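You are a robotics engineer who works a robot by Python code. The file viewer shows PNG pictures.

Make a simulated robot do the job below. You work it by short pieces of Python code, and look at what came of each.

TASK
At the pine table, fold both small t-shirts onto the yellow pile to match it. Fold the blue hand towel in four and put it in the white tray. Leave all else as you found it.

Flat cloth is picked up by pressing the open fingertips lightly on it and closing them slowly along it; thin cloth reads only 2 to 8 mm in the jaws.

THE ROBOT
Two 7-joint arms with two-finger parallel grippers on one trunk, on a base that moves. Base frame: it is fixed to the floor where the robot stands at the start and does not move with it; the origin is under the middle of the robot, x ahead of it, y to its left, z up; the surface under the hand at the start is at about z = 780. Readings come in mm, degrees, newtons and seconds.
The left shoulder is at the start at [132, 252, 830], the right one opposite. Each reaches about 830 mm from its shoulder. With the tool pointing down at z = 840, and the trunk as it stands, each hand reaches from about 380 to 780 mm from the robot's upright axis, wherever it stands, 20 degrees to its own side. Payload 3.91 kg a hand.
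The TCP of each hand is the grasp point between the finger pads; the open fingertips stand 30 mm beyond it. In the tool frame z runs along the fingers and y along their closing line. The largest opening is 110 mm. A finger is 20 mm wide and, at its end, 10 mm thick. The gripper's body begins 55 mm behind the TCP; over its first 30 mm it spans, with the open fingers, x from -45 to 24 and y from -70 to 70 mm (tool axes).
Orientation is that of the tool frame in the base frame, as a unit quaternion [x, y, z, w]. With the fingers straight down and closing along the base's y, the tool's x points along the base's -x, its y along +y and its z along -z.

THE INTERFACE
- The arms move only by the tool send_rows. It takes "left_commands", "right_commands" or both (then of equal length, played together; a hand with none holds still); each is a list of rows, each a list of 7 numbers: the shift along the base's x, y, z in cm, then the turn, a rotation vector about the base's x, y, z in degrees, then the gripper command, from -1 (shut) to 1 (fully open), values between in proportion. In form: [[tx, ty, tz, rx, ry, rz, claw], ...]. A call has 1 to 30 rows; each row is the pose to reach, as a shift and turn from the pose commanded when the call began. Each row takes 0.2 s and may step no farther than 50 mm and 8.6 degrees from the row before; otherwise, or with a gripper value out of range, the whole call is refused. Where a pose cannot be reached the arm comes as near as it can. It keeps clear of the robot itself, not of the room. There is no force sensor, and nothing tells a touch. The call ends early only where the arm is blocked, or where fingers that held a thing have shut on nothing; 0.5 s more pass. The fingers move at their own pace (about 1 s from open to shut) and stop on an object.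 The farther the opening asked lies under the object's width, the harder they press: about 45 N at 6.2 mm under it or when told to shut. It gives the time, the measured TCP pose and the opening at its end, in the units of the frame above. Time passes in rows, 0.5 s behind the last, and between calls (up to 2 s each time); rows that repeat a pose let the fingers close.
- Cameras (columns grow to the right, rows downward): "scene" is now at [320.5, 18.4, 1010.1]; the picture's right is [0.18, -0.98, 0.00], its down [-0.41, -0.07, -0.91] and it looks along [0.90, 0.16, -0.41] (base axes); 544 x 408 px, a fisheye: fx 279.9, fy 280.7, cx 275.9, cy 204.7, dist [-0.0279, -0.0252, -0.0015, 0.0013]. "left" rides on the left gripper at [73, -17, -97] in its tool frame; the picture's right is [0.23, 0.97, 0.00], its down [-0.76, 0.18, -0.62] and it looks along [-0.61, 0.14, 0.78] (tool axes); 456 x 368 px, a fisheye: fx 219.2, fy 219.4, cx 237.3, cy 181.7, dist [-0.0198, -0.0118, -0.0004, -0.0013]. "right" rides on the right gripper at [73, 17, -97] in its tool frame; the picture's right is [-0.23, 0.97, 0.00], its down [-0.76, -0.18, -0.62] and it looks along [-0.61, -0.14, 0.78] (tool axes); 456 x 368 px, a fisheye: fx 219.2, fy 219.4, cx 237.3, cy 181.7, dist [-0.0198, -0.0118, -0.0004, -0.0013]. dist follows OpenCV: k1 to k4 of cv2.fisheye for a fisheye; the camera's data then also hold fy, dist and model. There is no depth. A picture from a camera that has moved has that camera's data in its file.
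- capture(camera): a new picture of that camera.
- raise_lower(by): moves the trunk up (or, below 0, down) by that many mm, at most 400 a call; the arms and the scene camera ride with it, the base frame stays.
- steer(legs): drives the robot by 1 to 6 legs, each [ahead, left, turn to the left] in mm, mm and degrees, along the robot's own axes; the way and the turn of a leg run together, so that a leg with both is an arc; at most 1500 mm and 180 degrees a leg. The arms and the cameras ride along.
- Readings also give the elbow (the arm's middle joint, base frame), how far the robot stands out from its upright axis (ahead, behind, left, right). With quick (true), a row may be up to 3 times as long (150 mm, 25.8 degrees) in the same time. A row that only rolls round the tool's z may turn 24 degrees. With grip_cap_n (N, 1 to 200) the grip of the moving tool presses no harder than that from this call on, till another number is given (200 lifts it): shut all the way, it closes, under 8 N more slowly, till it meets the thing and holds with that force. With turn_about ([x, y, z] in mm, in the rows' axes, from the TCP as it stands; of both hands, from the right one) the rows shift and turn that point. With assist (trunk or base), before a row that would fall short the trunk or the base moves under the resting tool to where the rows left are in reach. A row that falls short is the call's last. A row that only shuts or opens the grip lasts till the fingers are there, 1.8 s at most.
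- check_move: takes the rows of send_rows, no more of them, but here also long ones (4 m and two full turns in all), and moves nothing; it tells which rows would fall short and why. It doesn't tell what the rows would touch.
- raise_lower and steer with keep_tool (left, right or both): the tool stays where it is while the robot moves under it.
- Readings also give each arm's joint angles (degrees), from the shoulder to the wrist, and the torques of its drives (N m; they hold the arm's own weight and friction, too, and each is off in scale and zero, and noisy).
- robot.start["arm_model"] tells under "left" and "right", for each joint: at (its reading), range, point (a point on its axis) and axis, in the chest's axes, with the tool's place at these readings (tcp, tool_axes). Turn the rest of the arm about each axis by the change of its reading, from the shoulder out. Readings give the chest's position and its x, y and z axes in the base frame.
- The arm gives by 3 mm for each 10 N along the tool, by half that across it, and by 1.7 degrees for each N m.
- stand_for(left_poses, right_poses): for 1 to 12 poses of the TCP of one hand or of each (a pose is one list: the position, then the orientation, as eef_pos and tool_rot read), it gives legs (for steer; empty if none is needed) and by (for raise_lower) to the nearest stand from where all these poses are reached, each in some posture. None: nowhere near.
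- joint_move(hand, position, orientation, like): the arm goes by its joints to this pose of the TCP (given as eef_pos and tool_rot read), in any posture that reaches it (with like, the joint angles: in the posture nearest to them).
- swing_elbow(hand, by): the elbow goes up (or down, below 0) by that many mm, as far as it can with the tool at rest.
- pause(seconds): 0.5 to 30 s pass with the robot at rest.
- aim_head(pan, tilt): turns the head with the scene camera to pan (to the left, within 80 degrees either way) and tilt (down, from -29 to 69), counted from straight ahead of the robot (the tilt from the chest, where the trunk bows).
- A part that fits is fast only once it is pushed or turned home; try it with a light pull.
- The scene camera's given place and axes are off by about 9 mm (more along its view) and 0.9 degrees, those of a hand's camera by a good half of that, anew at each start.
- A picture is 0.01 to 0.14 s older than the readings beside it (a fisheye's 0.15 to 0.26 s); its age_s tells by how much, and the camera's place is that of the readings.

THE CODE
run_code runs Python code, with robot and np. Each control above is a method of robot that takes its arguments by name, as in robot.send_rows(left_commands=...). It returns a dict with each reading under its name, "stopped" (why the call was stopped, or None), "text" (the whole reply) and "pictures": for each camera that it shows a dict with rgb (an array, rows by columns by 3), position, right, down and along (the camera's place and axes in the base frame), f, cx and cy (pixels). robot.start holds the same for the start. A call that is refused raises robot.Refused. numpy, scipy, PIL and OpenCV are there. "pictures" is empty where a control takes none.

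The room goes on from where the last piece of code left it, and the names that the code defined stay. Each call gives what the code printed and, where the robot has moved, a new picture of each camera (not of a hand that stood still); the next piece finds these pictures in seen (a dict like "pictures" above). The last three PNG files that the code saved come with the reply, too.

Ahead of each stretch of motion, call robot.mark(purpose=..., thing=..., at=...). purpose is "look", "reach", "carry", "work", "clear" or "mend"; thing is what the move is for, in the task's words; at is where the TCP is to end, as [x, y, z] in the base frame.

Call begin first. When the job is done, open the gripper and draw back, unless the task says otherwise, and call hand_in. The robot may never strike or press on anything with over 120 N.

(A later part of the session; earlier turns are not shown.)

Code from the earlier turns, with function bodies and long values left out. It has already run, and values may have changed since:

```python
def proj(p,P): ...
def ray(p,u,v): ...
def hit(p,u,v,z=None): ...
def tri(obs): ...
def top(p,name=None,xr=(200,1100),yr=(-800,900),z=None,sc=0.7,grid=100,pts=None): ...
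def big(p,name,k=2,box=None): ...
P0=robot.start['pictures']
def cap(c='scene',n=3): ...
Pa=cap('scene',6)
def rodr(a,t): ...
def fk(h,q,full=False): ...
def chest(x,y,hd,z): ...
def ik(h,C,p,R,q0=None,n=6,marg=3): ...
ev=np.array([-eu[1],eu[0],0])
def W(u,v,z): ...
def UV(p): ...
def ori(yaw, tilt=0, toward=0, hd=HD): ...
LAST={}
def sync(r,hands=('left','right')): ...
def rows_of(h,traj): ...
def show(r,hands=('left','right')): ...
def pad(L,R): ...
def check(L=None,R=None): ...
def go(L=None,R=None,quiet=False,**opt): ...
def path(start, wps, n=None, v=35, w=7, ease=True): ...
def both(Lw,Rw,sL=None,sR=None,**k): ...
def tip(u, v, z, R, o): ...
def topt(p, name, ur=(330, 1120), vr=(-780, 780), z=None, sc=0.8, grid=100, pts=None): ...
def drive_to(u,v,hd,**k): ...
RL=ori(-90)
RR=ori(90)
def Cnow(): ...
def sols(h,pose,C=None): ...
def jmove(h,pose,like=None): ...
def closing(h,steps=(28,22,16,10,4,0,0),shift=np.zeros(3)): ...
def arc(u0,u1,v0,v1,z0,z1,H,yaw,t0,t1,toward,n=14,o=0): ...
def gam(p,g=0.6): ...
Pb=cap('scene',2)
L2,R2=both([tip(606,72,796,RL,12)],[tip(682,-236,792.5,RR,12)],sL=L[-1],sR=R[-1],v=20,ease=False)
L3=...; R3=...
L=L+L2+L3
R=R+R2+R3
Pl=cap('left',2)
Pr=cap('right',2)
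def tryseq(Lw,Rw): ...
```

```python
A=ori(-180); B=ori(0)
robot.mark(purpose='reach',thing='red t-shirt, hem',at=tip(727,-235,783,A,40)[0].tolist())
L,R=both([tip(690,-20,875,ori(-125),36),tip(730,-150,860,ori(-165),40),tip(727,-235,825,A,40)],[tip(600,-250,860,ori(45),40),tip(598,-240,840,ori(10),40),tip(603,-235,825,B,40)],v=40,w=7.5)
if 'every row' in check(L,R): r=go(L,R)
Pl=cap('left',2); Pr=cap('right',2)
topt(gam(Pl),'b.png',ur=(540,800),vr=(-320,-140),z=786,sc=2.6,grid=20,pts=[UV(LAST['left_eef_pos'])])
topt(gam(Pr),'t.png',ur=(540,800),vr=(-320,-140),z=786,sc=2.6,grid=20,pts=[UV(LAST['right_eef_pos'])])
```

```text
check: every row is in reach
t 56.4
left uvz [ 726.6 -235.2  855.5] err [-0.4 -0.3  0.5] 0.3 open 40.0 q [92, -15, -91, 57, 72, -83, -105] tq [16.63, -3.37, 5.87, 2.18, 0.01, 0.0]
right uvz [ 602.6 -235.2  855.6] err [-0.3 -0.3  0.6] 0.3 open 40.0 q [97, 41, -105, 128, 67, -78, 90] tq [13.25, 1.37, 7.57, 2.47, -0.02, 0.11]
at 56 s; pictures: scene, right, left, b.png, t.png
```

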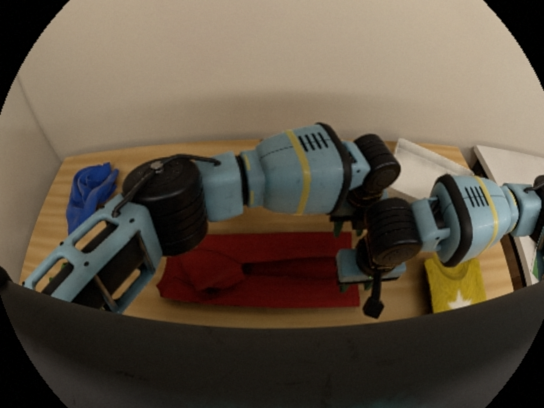

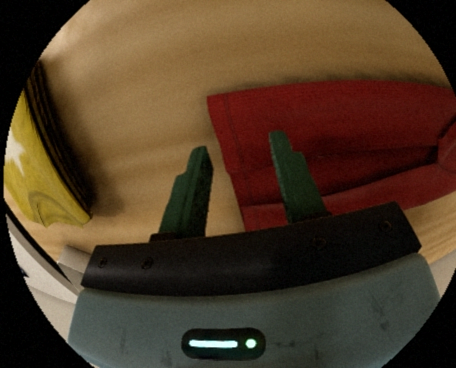

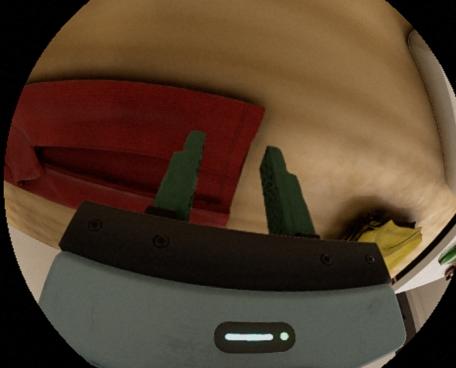

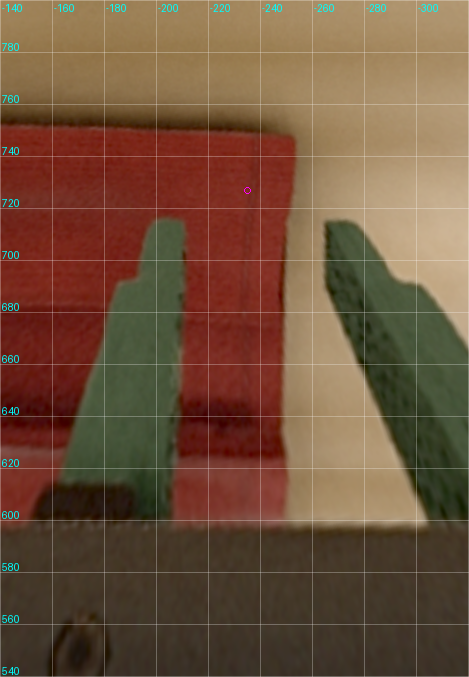

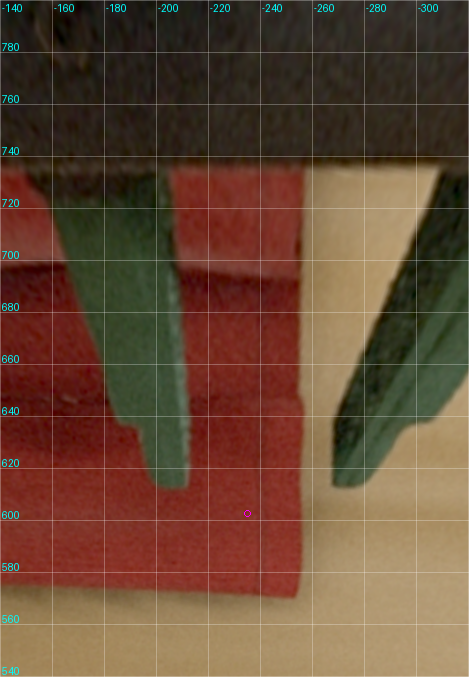

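```python
L,R=both([tip(725,-232.5,792,A,40),tip(725,-232.5,780,A,40)],[tip(601,-234,793,B,40),tip(601,-234,781,B,40)],v=25)
if 'every row' in check(L,R): r=go(L,R)
Pl=cap('left',1); Pr=cap('right',1); big(gam(Pl),'a.png',3,(140,70,340,240)); big(gam(Pr),'b.png',3,(140,70,340,240))
```

```text
check: every row is in reach
t 57.6
left uvz [ 724.4 -232.7  813.7] err [-0.5 -0.3  3.7] 0.3 open 40.0 q [88, -17, -95, 53, 71, -79, -107] tq [13.85, -4.41, 4.45, 1.34, 0.33, 0.23]
right uvz [ 601.1 -233.9  814.9] err [0.  0.1 3.9] 0.3 open 40.0 q [94, 40, -109, 124, 62, -74, 90] tq [10.35, 0.98, 5.08, 1.43, 0.07, 0.45]
at 58 s; pictures: scene, right, left, a.png, b.png
```

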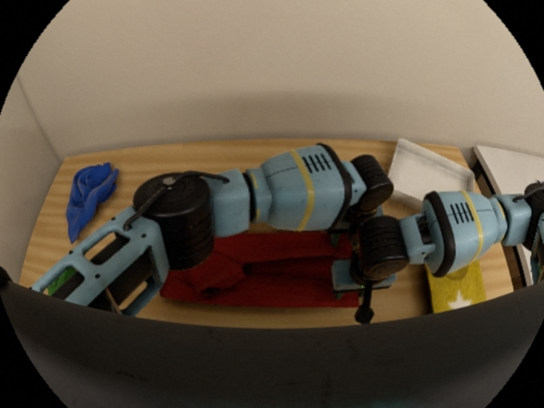

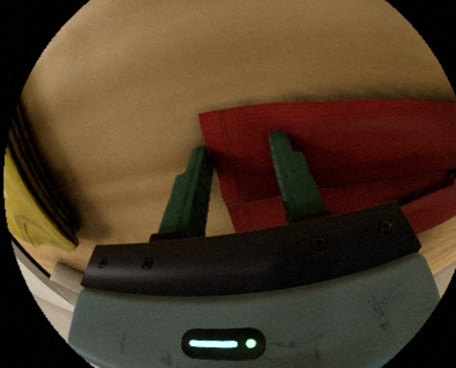

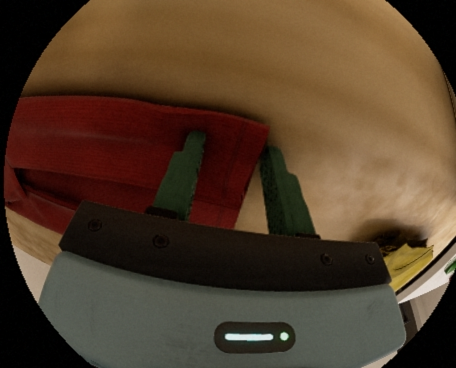

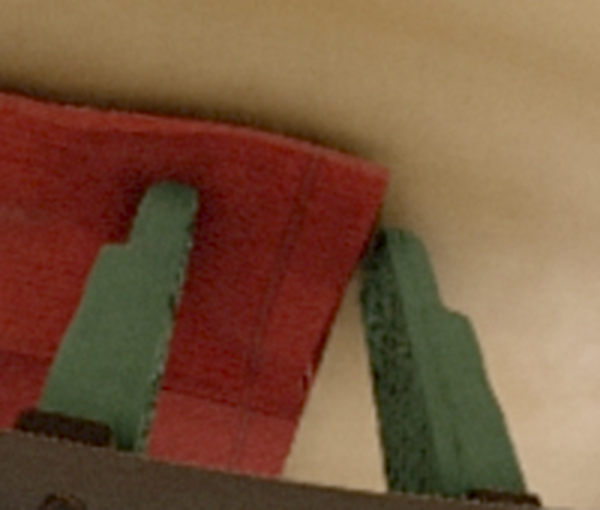

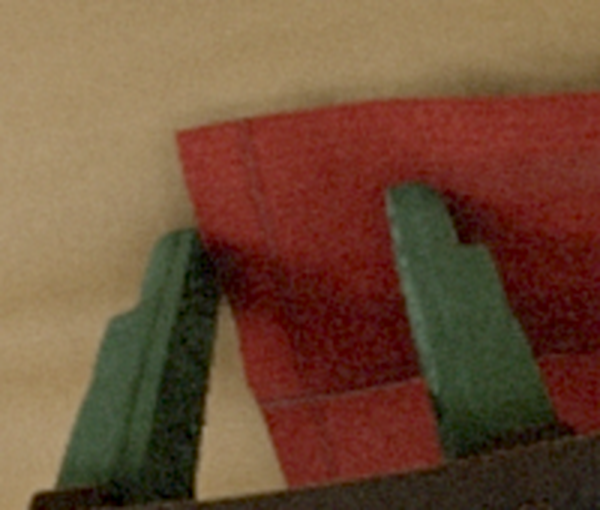

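```python
st=(34,28,22,16,10,4,0,0)
r=go(closing('left',st,shift=8*ev),closing('right',st,shift=8*ev))
Pl=cap('left',1); Pr=cap('right',1); big(gam(Pl),'a.png',4,(140,70,340,240)); big(gam(Pr),'b.png',4,(140,70,340,240))
```

```text
t 59.7
left uvz [ 723.5 -226.3  813.6] err [-1.3 -1.9  3.6] 0.3 open 4.0 q [89, -15, -95, 56, 71, -79, -106] tq [14.81, -2.23, 4.32, 0.86, -0.08, -0.24]
right uvz [ 600.9 -226.3  815.1] err [-0.1 -0.3  4.1] 0.3 open 6.4 q [93, 38, -108, 124, 62, -75, 91] tq [10.09, 0.48, 5.07, 2.33, 0.17, 0.59]
at 60 s; pictures: scene, right, left, a.png, b.png
```

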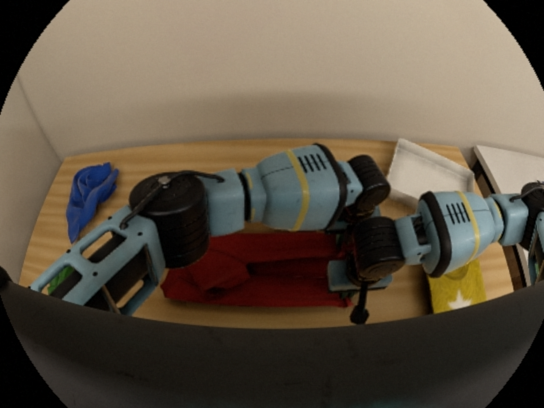

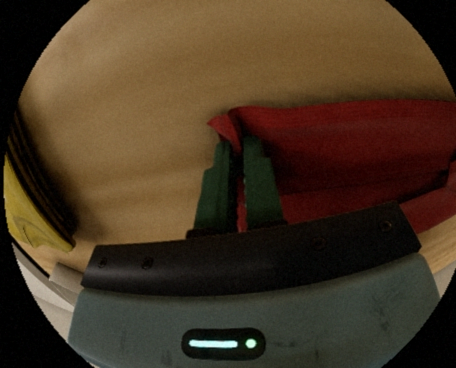

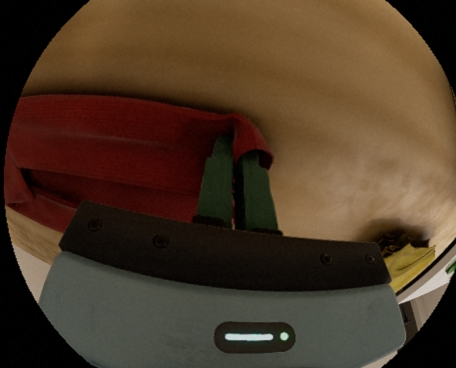

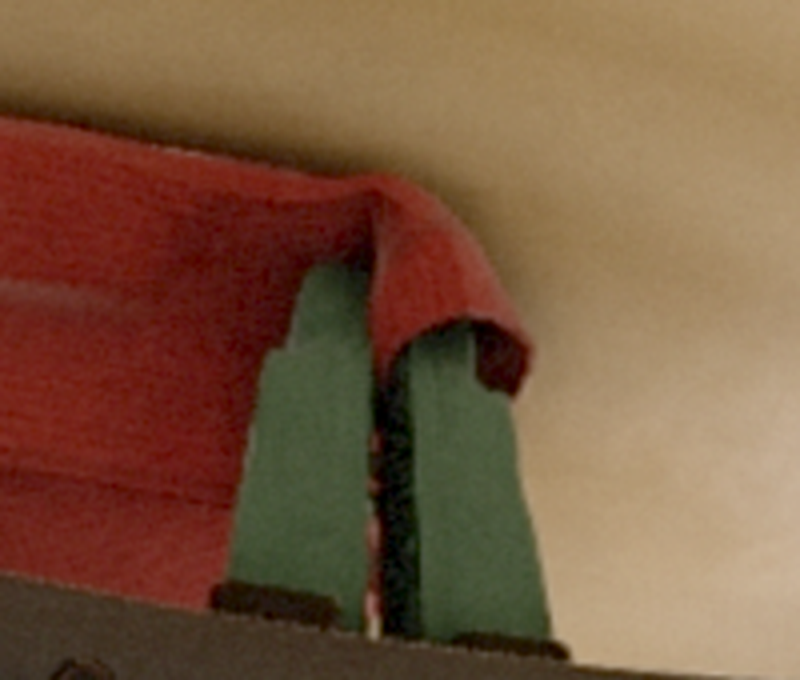

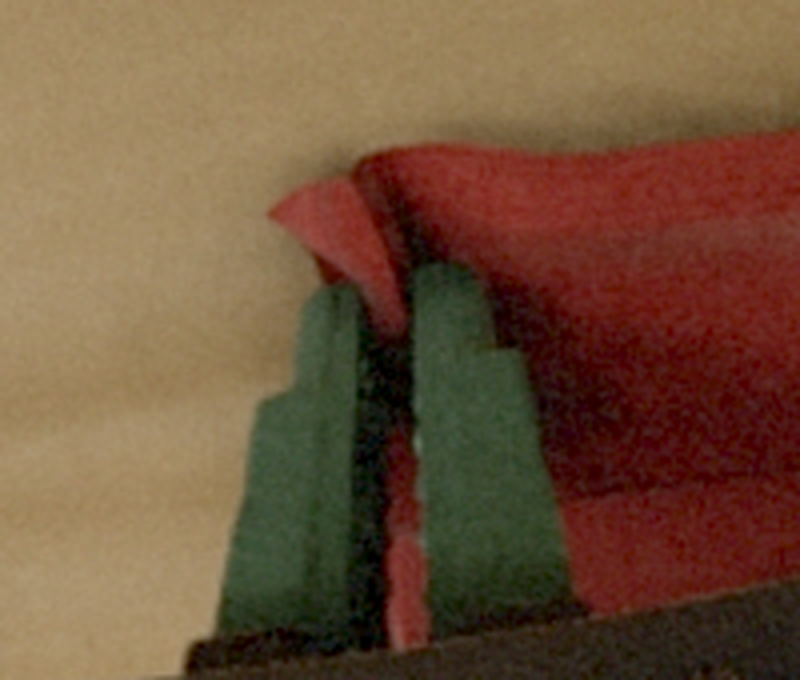

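```python
robot.mark(purpose='work',thing='red t-shirt, fold the hem up to the collar',at=tip(725,135,810,A,0)[0].tolist())
L,R=both([tip(726,-222,810,A,0),tip(727,-200,860,A,0)],[tip(600,-222,810,B,0),tip(599,-200,860,B,0)],v=25)
if 'every row' in check(L,R): r=go(L,R)
Pl=cap('left',2); Pr=cap('right',2); big(gam(Pl),'a.png',3,(20,40,360,260)); big(gam(Pr),'b.png',3,(120,40,456,260))
Pb=cap('scene',2); big(gam(Pb),'t.png',4,(140,180,420,330))
```

```text
check: every row is in reach
t 61.3
left uvz [ 726.1 -200.1  890.9] err [-0.9 -0.2  0.9] 0.3 open 4.0 q [96, -8, -90, 70, 75, -86, -101] tq [17.64, -2.12, 7.82, 1.81, 0.04, -0.13]
right uvz [ 598.7 -199.8  891. ] err [-0.3  0.2  1. ] 0.3 open 6.4 q [100, 35, -102, 129, 72, -82, 96] tq [14.37, 0.86, 7.92, 2.25, 0.24, 0.07]
at 61 s; pictures: scene, right, left, a.png, b.png, t.png
```

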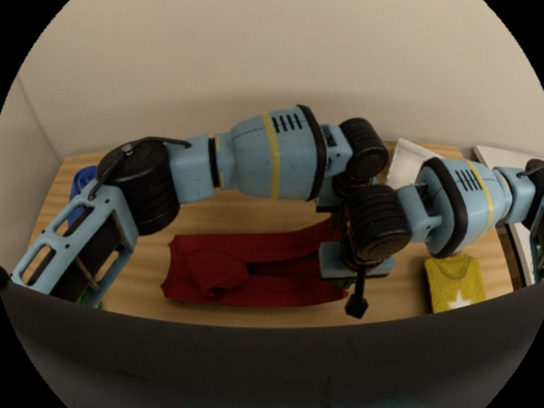

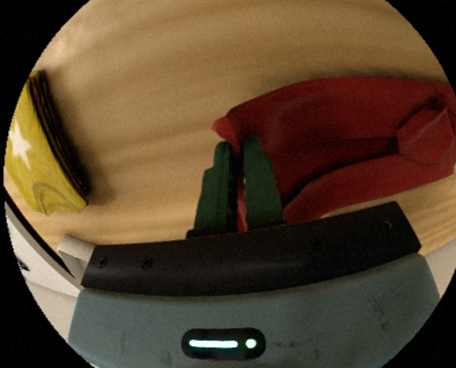

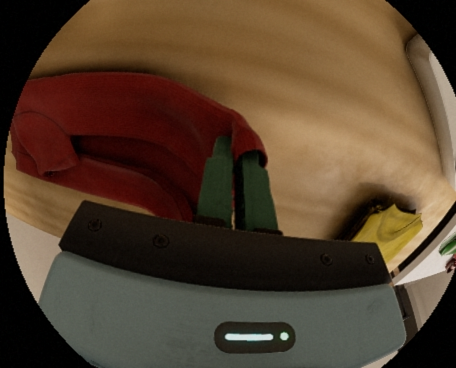

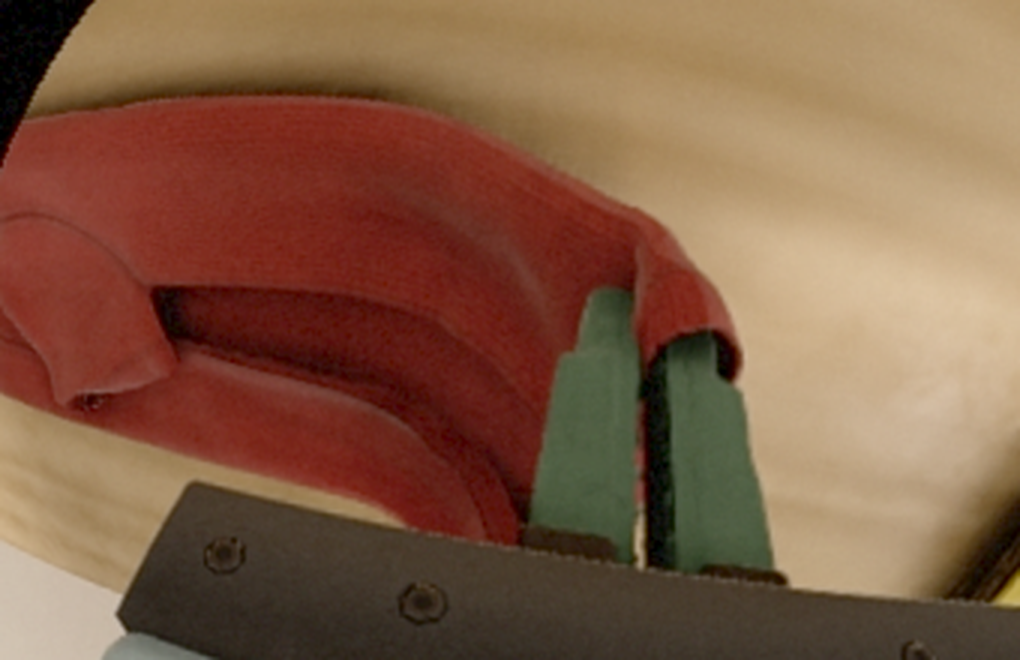

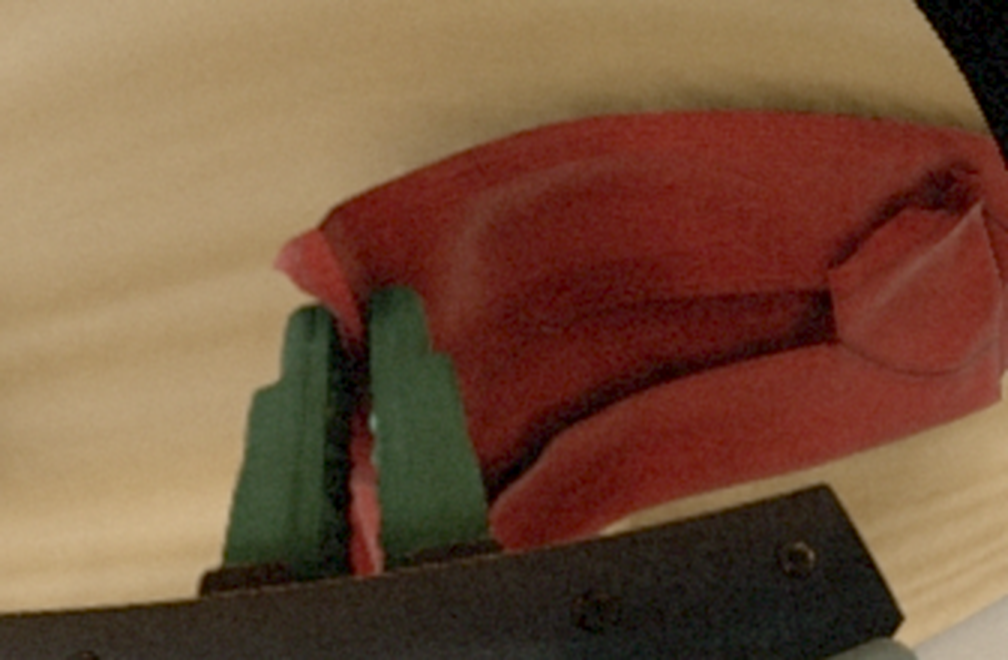

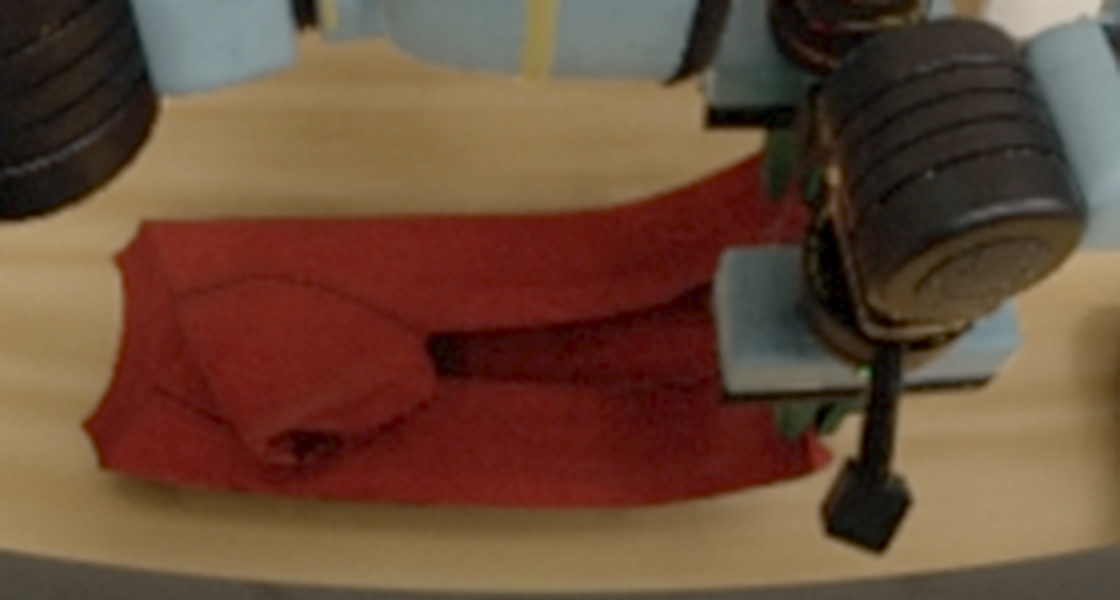

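```python
print(UV(hit(Pb,169,244,783)),UV(hit(Pb,161,286.5,783)))
L,R=both([tip(728,-160,890,A,0)],[tip(600,-160,890,B,0)],v=25)
Lx,Rx=both([tip(728,-110,870,ori(-180,15,-90),0),tip(728,-66,812,ori(-180,30,-90),0),tip(728,-40,783,A,0)],[tip(600,-110,870,ori(0,15,-90),0),tip(600,-66,812,ori(0,30,-90),0),tip(600,-40,783,B,0)],sL=L[-1],sR=R[-1])
if 'every row' in check(L+Lx,R+Rx):
    r=go(L,R)
    x,y,h=LAST['robot x, y, heading']; b=UV([x,y]); r=drive_to(b[0],b[1]+190,h); show(r)
Pb=cap('scene',2); big(gam(Pb),'t.png',2)
```

```text
[721.8 169.3 783. ] [614.1 171.8 783. ]
check: every row is in reach
t 62.5
left uvz [ 727.2 -159.5  921.1] err [-0.9  0.4  1.1] 0.4 open 4.0 q [98, 0, -88, 80, 77, -90, -99] tq [18.65, -1.83, 8.17, 1.01, 0.0, -0.1]
right uvz [ 599.6 -159.8  920.8] err [-0.4  0.2  0.8] 0.3 open 6.4 q [102, 28, -98, 127, 77, -85, 100] tq [14.92, 0.2, 8.63, 1.57, 0.27, -0.03]
stopped None base uv [277.  115.4] heading 4.9 t 65.0
left uvz [727.3  30.  920.4] err [0. 0. 0.] 0.0 open 4.0 q [98, 0, -88, 80, 77, -90, -99] tq [18.79, -1.68, 8.05, 1.08, -0.06, -0.13]
right uvz [600.   30.5 920.9] err [0. 0. 0.] 0.0 open 6.4 q [102, 28, -98, 127, 77, -85, 100] tq [14.22, 0.76, 8.44, 1.97, 0.15, 0.15]
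at 65 s; pictures: scene, right, left, t.png
```

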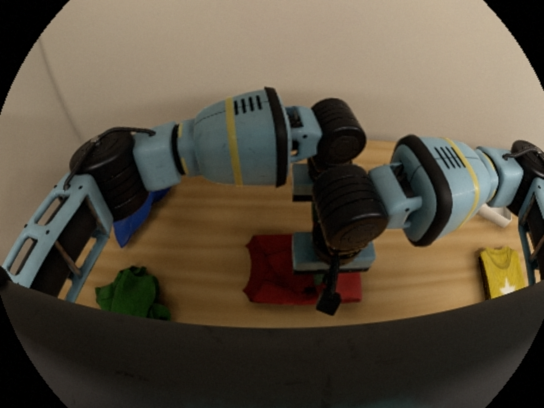

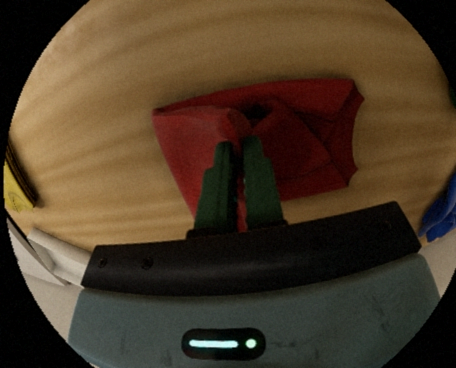

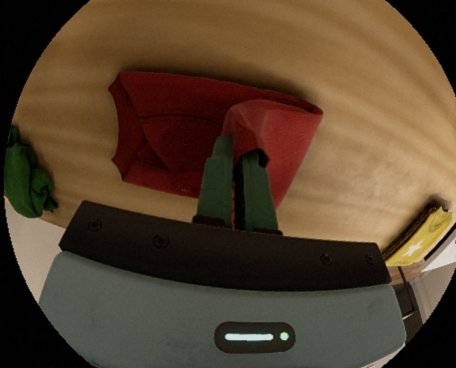

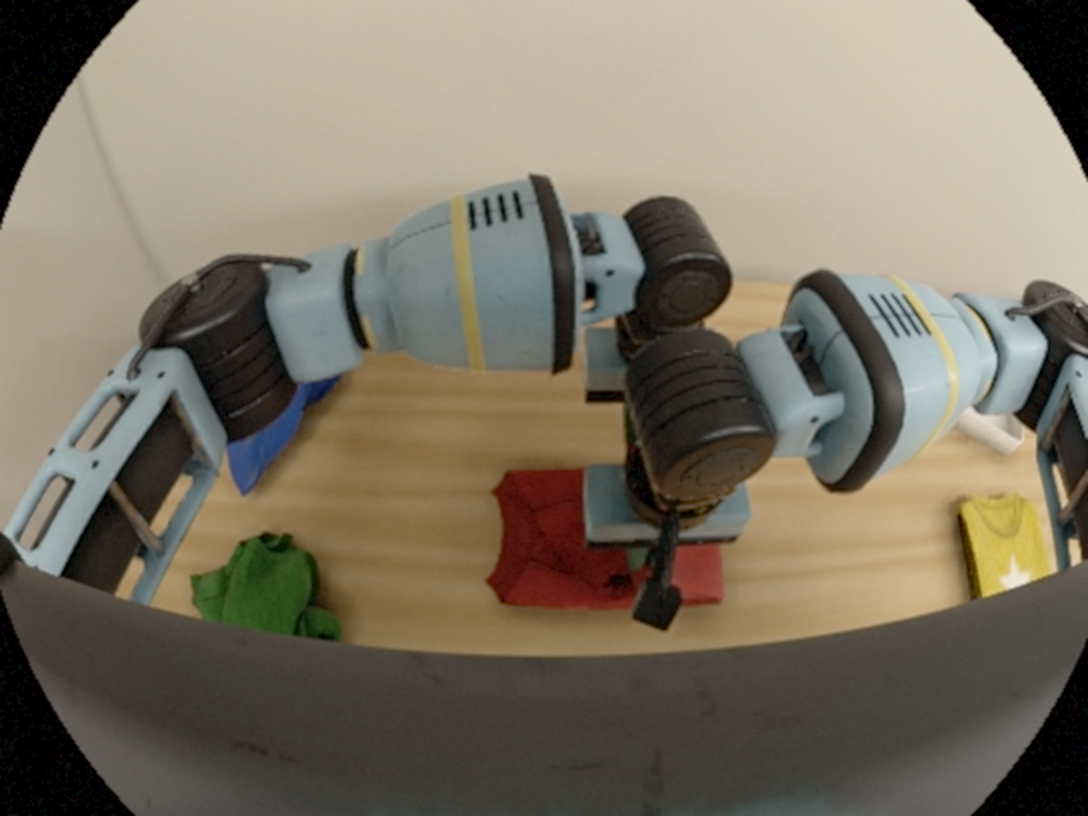

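```python
Pl=cap('left',2); Pr=cap('right',2)
topt(gam(Pl),'b.png',ur=(540,800),vr=(-120,220),z=785,sc=2.6,grid=20)
topt(gam(Pr),'t.png',ur=(540,800),vr=(-120,220),z=785,sc=2.6,grid=20)
```

```text
at 65 s; pictures: b.png, t.png
```

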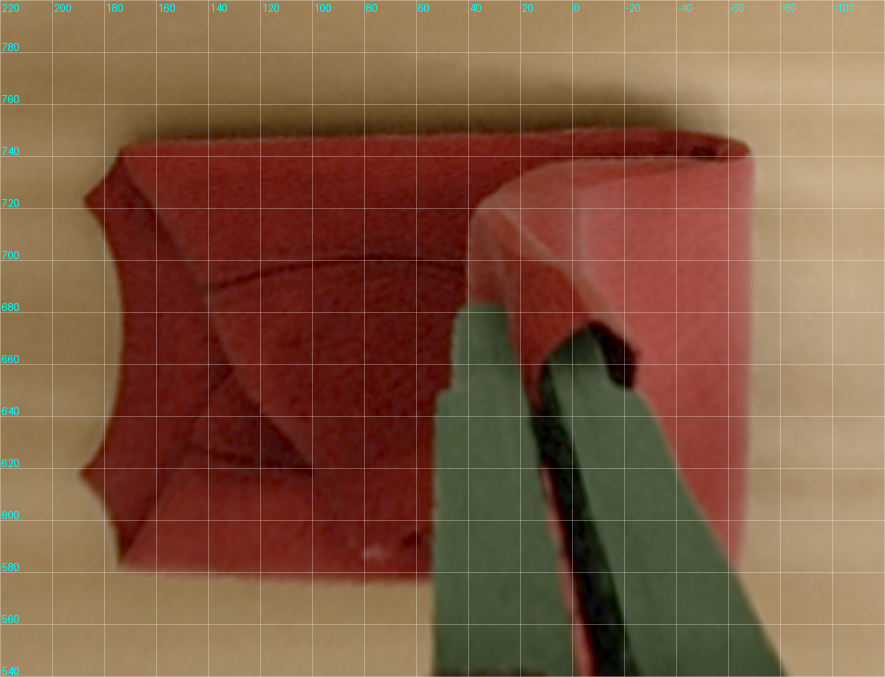

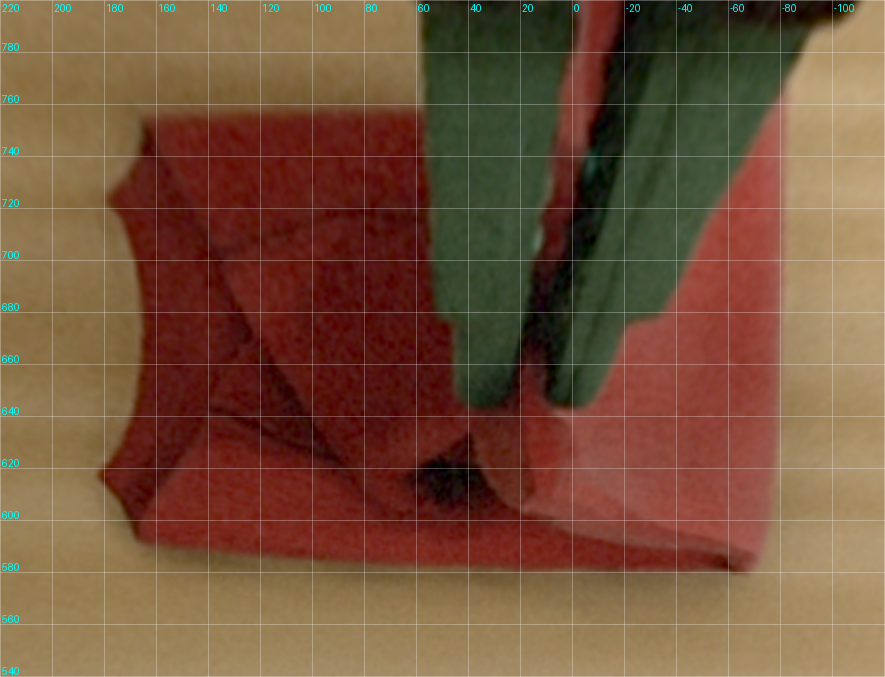

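```python
L,R=both([tip(730,85,872,ori(-180,15,-90),0),tip(730,122,835,ori(-180,28,-90),0),tip(730,133,813,ori(-180,35,-90),0)],[tip(602,85,872,ori(0,15,-90),0),tip(602,122,835,ori(0,28,-90),0),tip(602,131,813,ori(0,35,-90),0)],v=25,w=6)
if 'every row' in check(L,R): r=go(L,R)
Pl=cap('left',2); Pr=cap('right',2); big(gam(Pl),'a.png',3,(80,20,420,240)); big(gam(Pr),'b.png',3,(40,20,380,240))
Pb=cap('scene',2); topt(gam(Pb),'t.png',ur=(500,850),vr=(-150,300),z=790,sc=2,grid=50)
```

```text
check: every row is in reach
t 67.4
left uvz [729.8 151.1 837.9] err [-0.2  0.9  0.3] 0.2 open 3.6 q [76, 34, -79, 99, 79, -55, -123] tq [16.77, 0.76, 7.94, 3.23, 0.22, 0.46]
right uvz [601.9 148.8 837.8] err [-0.1  0.6  0.2] 0.1 open 6.0 q [96, -15, -112, 80, 84, -105, 99] tq [14.12, -1.81, 8.01, 1.61, 0.23, -0.38]
at 67 s; pictures: scene, right, left, a.png, b.png, t.png
```

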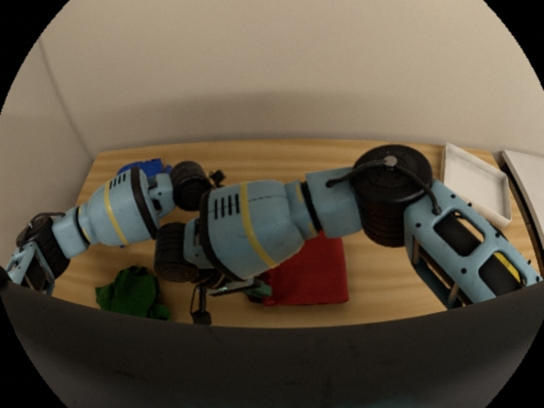

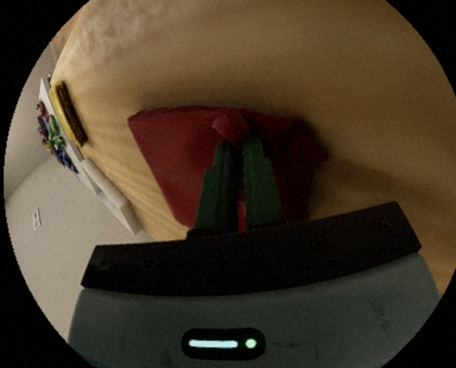

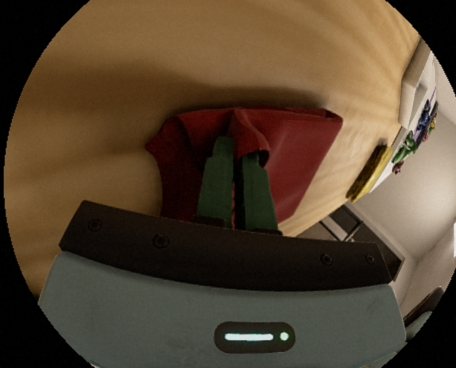

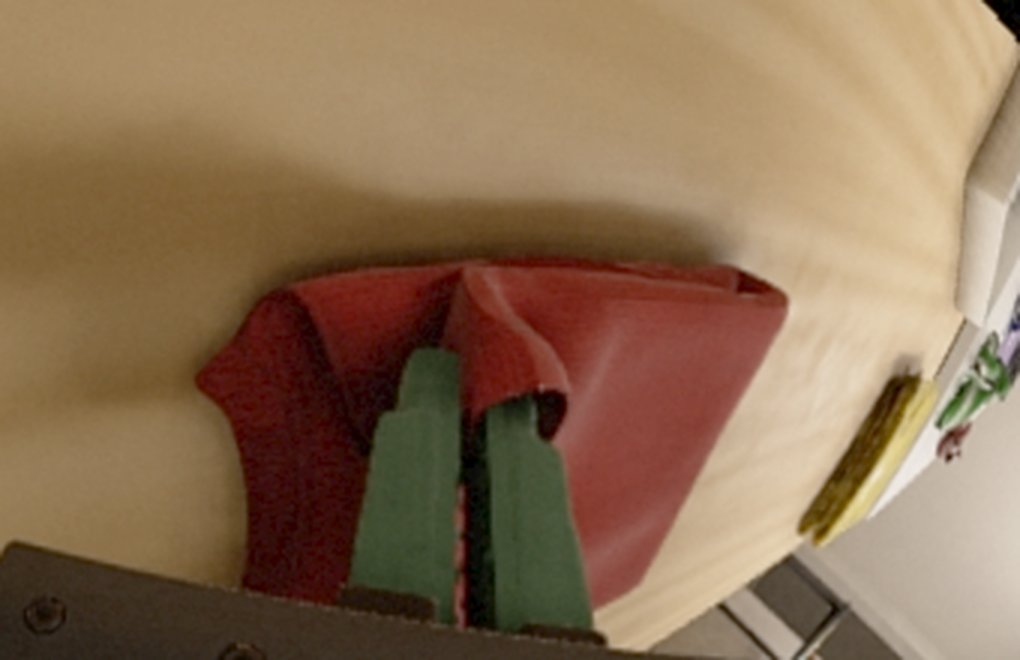

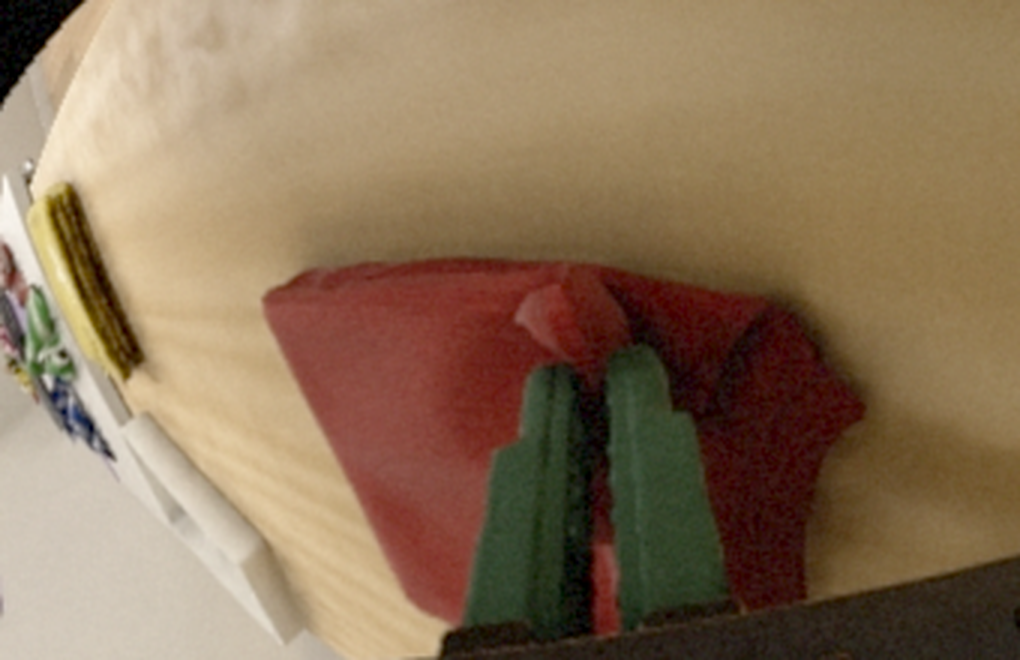

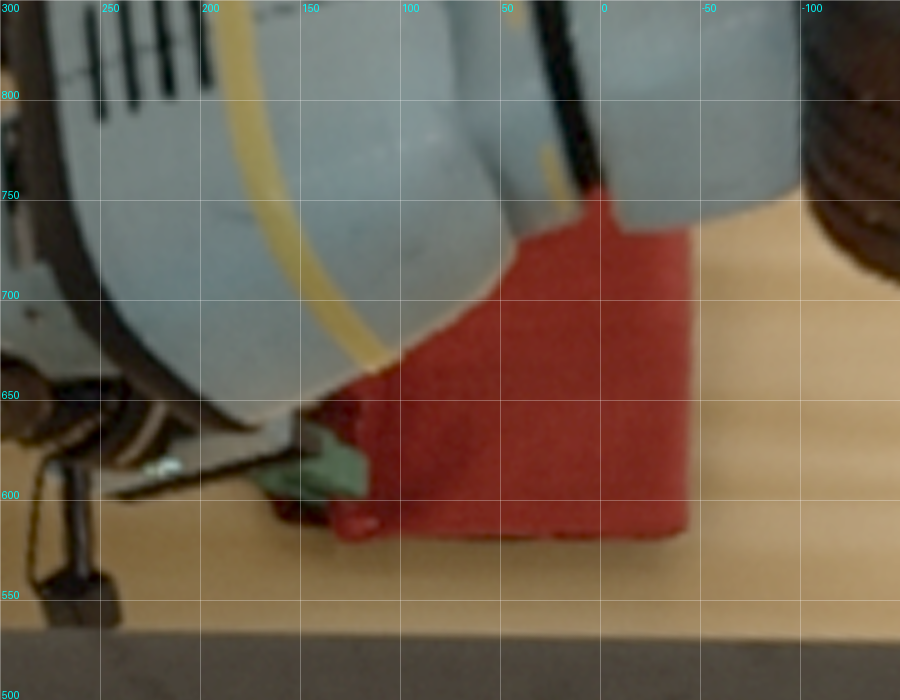

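```python
robot.mark(purpose='clear',thing='red t-shirt',at=tip(728,165,850,A,50)[0].tolist())
L=[tip(730,135,813,ori(-180,35,-90),16)]*2; R=[tip(602,133,813,ori(0,35,-90),16)]*2
L2,R2=both([tip(730,160,806,ori(-180,22,-90),16),tip(730,190,803,ori(-180,8,-90),16),tip(728,192,825,A,20),tip(727,165,850,A,50)],[tip(602,158,806,ori(0,22,-90),16),tip(602,188,804,ori(0,8,-90),16),tip(602,190,825,B,20),tip(603,163,850,B,50)],sL=L[-1],sR=R[-1],v=22)
L=L+L2;R=R+R2
if 'every row' in check(L,R): r=go(L,R)
Pl=cap('left',3); Pr=cap('right',3); big(gam(Pl),'a.png',4,(150,30,420,230)); big(gam(Pr),'b.png',4,(40,30,330,230))
Pb=cap('scene',2); topt(gam(Pb),'t.png',ur=(500,850),vr=(-150,300),z=790,sc=2,grid=50)
```

```text
check: every row is in reach
t 70.2
left uvz [726.9 166.  880.1] err [-0.2  1.   0.1] 0.3 open 49.6 q [92, 22, -88, 98, 72, -87, -103] tq [16.99, -0.6, 7.76, 1.92, 0.01, 0.0]
right uvz [603.1 163.7 880.2] err [-0.   0.7  0.2] 0.2 open 49.6 q [98, 4, -100, 106, 75, -84, 103] tq [15.24, -1.18, 9.03, 1.3, 0.09, 0.0]
at 70 s; pictures: scene, right, left, a.png, b.png, t.png
```

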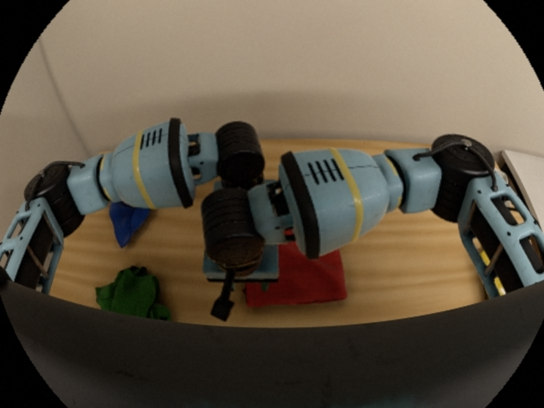

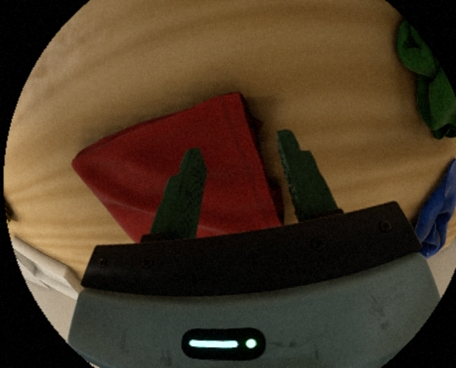

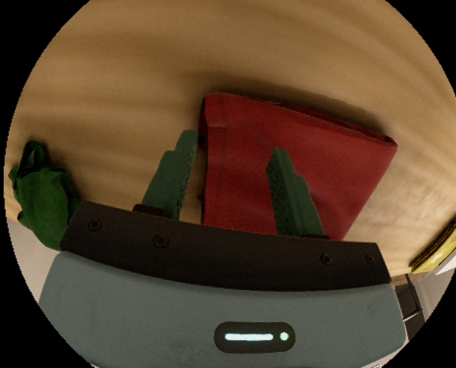

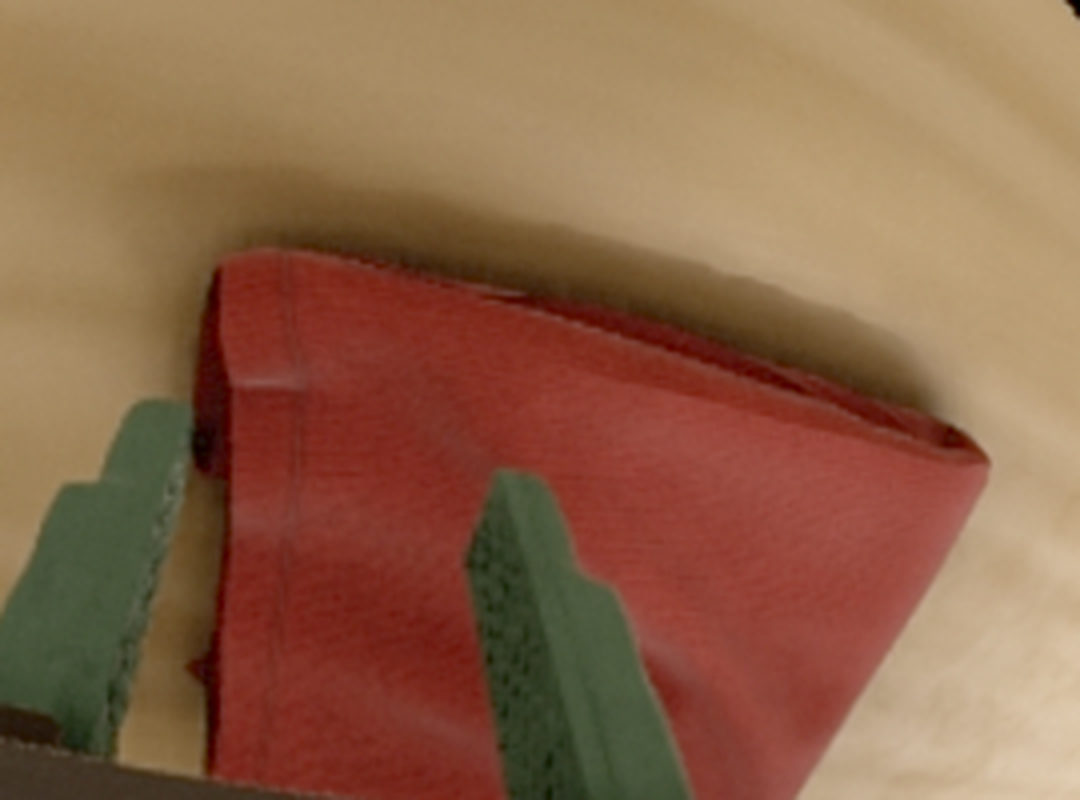

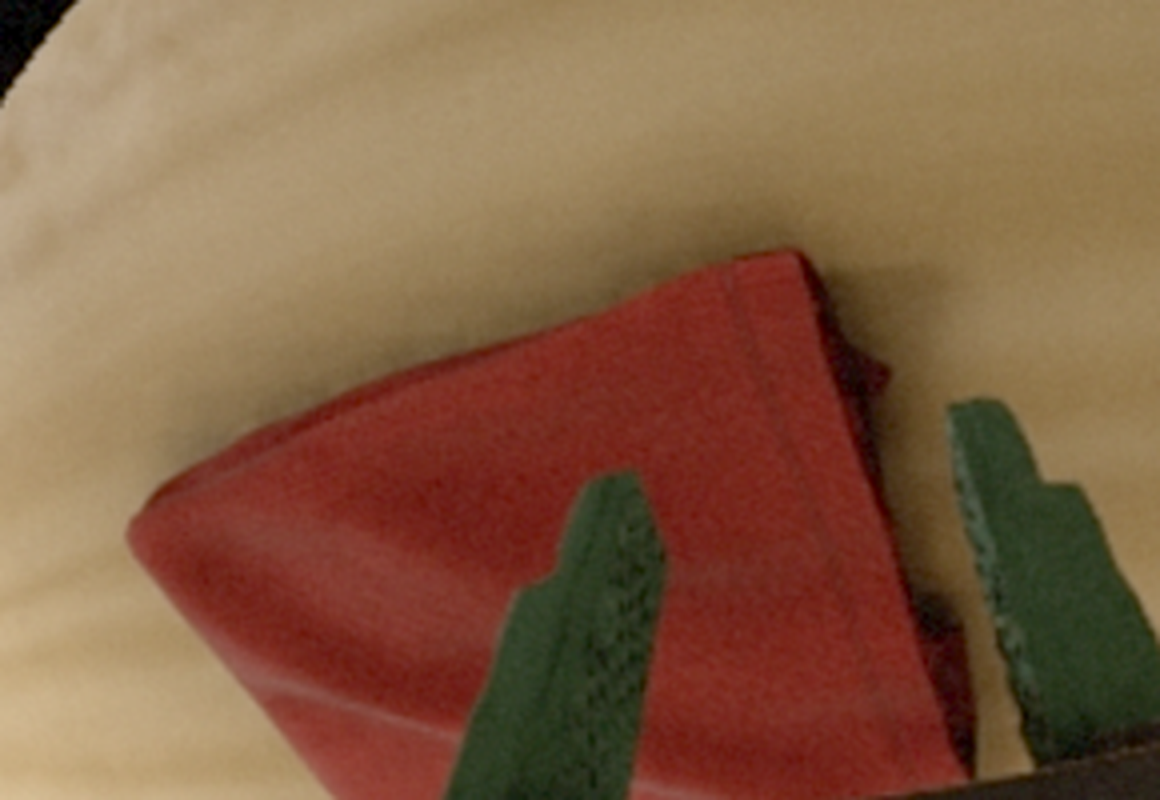

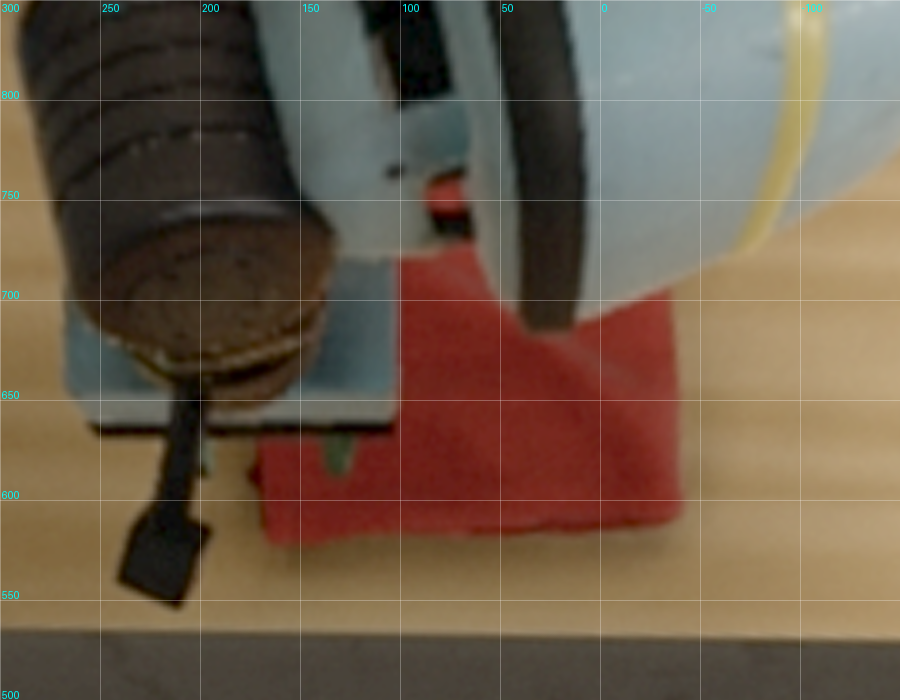

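```python
topt(gam(Pl),'b.png',ur=(540,800),vr=(-80,240),z=798,sc=2.8,grid=20,pts=[UV(LAST['left_eef_pos'])])
topt(gam(Pr),'t.png',ur=(540,800),vr=(-80,240),z=798,sc=2.8,grid=20,pts=[UV(LAST['right_eef_pos'])])
print(UV(tri([(Pl,150+190/4,30+668/4),(Pr,40+888/4,30+372/4)])[0]))
```

```text
[615.7 186.1 783.7]
at 70 s; pictures: b.png, t.png
```

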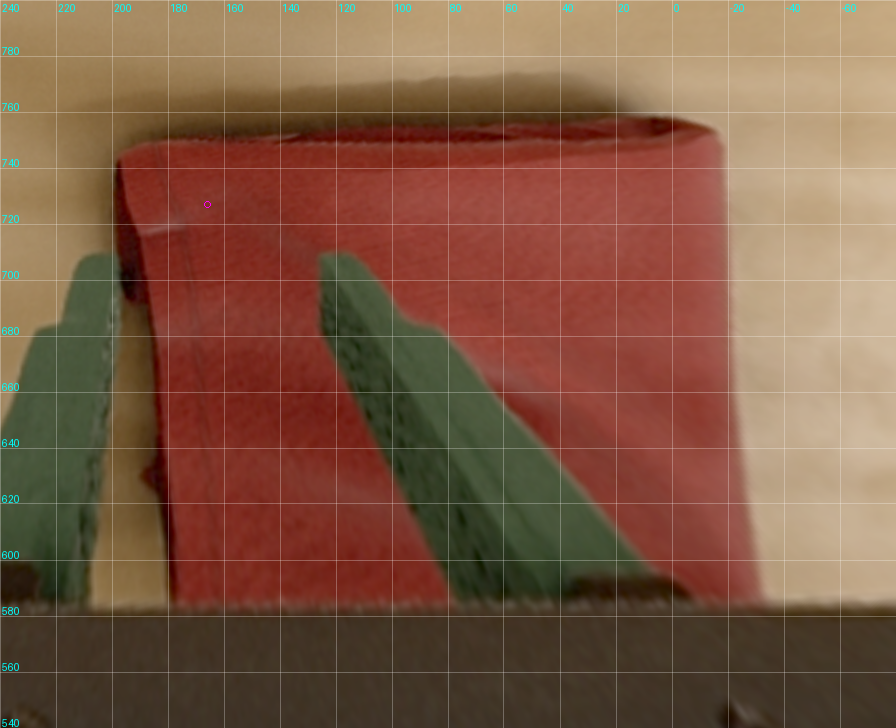

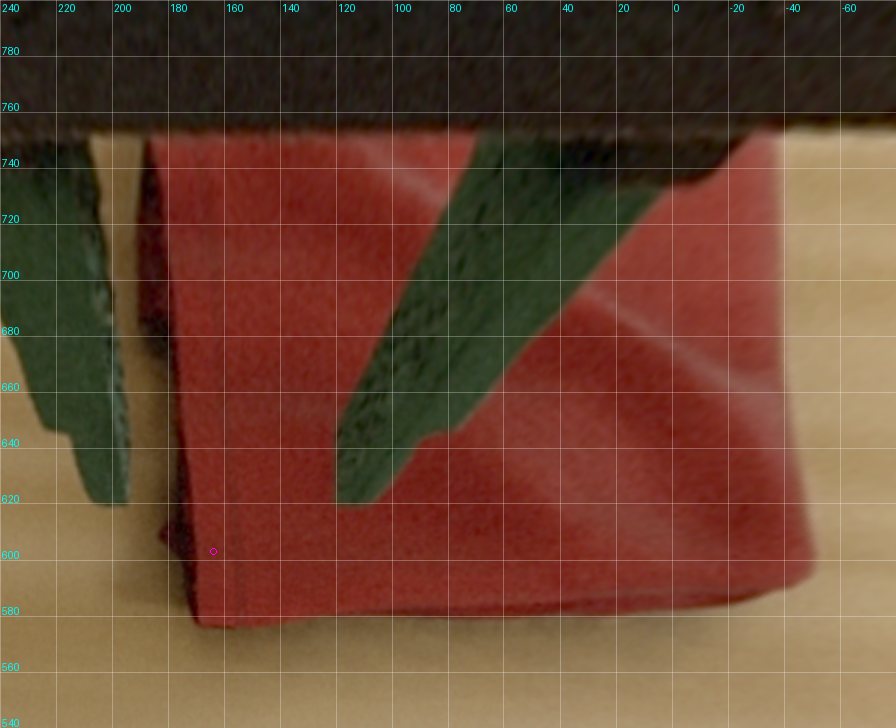

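```python
x,y,h=LAST['robot x, y, heading']; b=UV([x,y]); print(b)
for bu,tl in ((64,40),(64,50),(20,50),(20,60),(-20,60)):
    du=b[0]-bu; print(bu,tl)
    tryseq([tip(680,200,880,ori(-90),50),tip(345+du,b[1]+64,850,ori(-90,tl,0),60),tip(370+du,b[1]+64,790,ori(-90,tl,0),60)],
           [tip(600,-20,880,ori(90),50),tip(345+du,b[1]-64,850,ori(90,tl,0),60),tip(370+du,b[1]-64,790,ori(90,tl,0),60)])
topt(Pa,'a.png',ur=(330,480),vr=(-780,400),sc=1.1,grid=50)
topt(P0['left'],'b.png',ur=(330,480),vr=(-380,780),sc=1.1,grid=50)
topt(P0['right'],'t.png',ur=(330,480),vr=(-780,400),sc=1.1,grid=50)
```

```text
[277.  115.8   0. ]
64 40
check: every row is in reach
64 50
check: every row is in reach
20 50
check: every row is in reach
20 60
check: every row is in reach
-20 60
check: every row is in reach
at 70 s; pictures: scene, a.png, b.png, t.png
```

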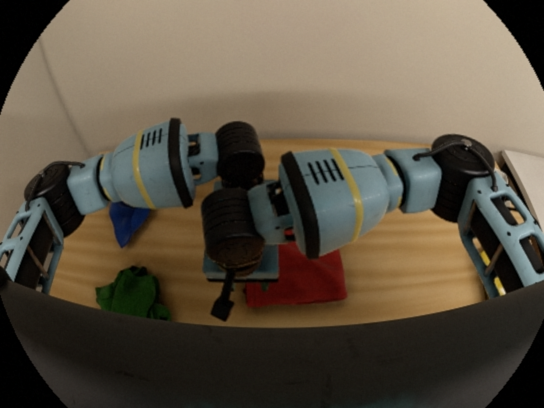

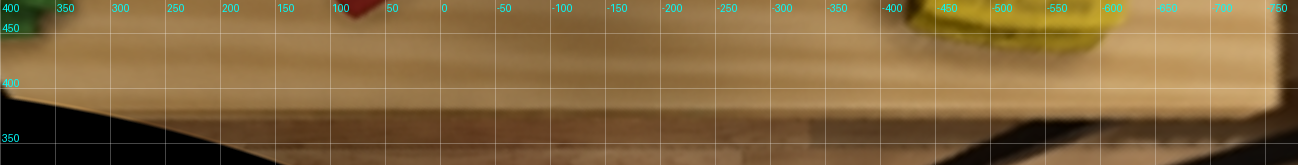

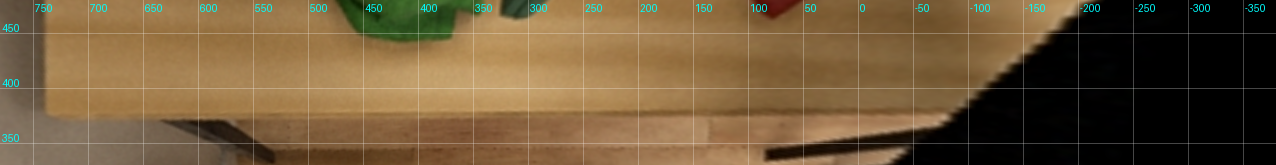

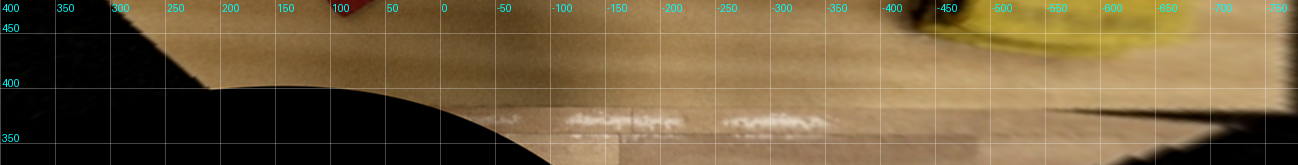

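```python
robot.mark(purpose='reach',thing='folded red t-shirt',at=tip(665,70,786,A,80)[0].tolist())
L,R=both([tip(715,130,850,A,70),tip(668,72,825,A,80),tip(665,70,797,A,80)],[tip(580,40,870,ori(30),50),tip(560,-90,880,ori(70),60),tip(560,-110,880,ori(90),60)],v=40,w=8)
L+=path(L[-1],[tip(665,70,787.5,A,80)],n=2,ease=False)
if 'every row' in check(L,R): r=go(L,R)
```

```text
check: every row is in reach
t 74.0
left uvz [664.9  70.8 818.8] err [-0.1  0.8  1.3] 0.3 open 79.6 q [86, 8, -94, 93, 65, -84, -92] tq [15.08, -2.66, 6.73, 2.74, 0.17, -0.15]
right uvz [ 559.6 -109.6  910.3] err [-0.5  0.3  0.3] 0.4 open 59.6 q [113, 56, -116, 143, 72, -75, -1] tq [10.83, 0.0, 6.86, 1.8, -0.03, 0.06]
at 74 s; pictures: scene, right, left
```

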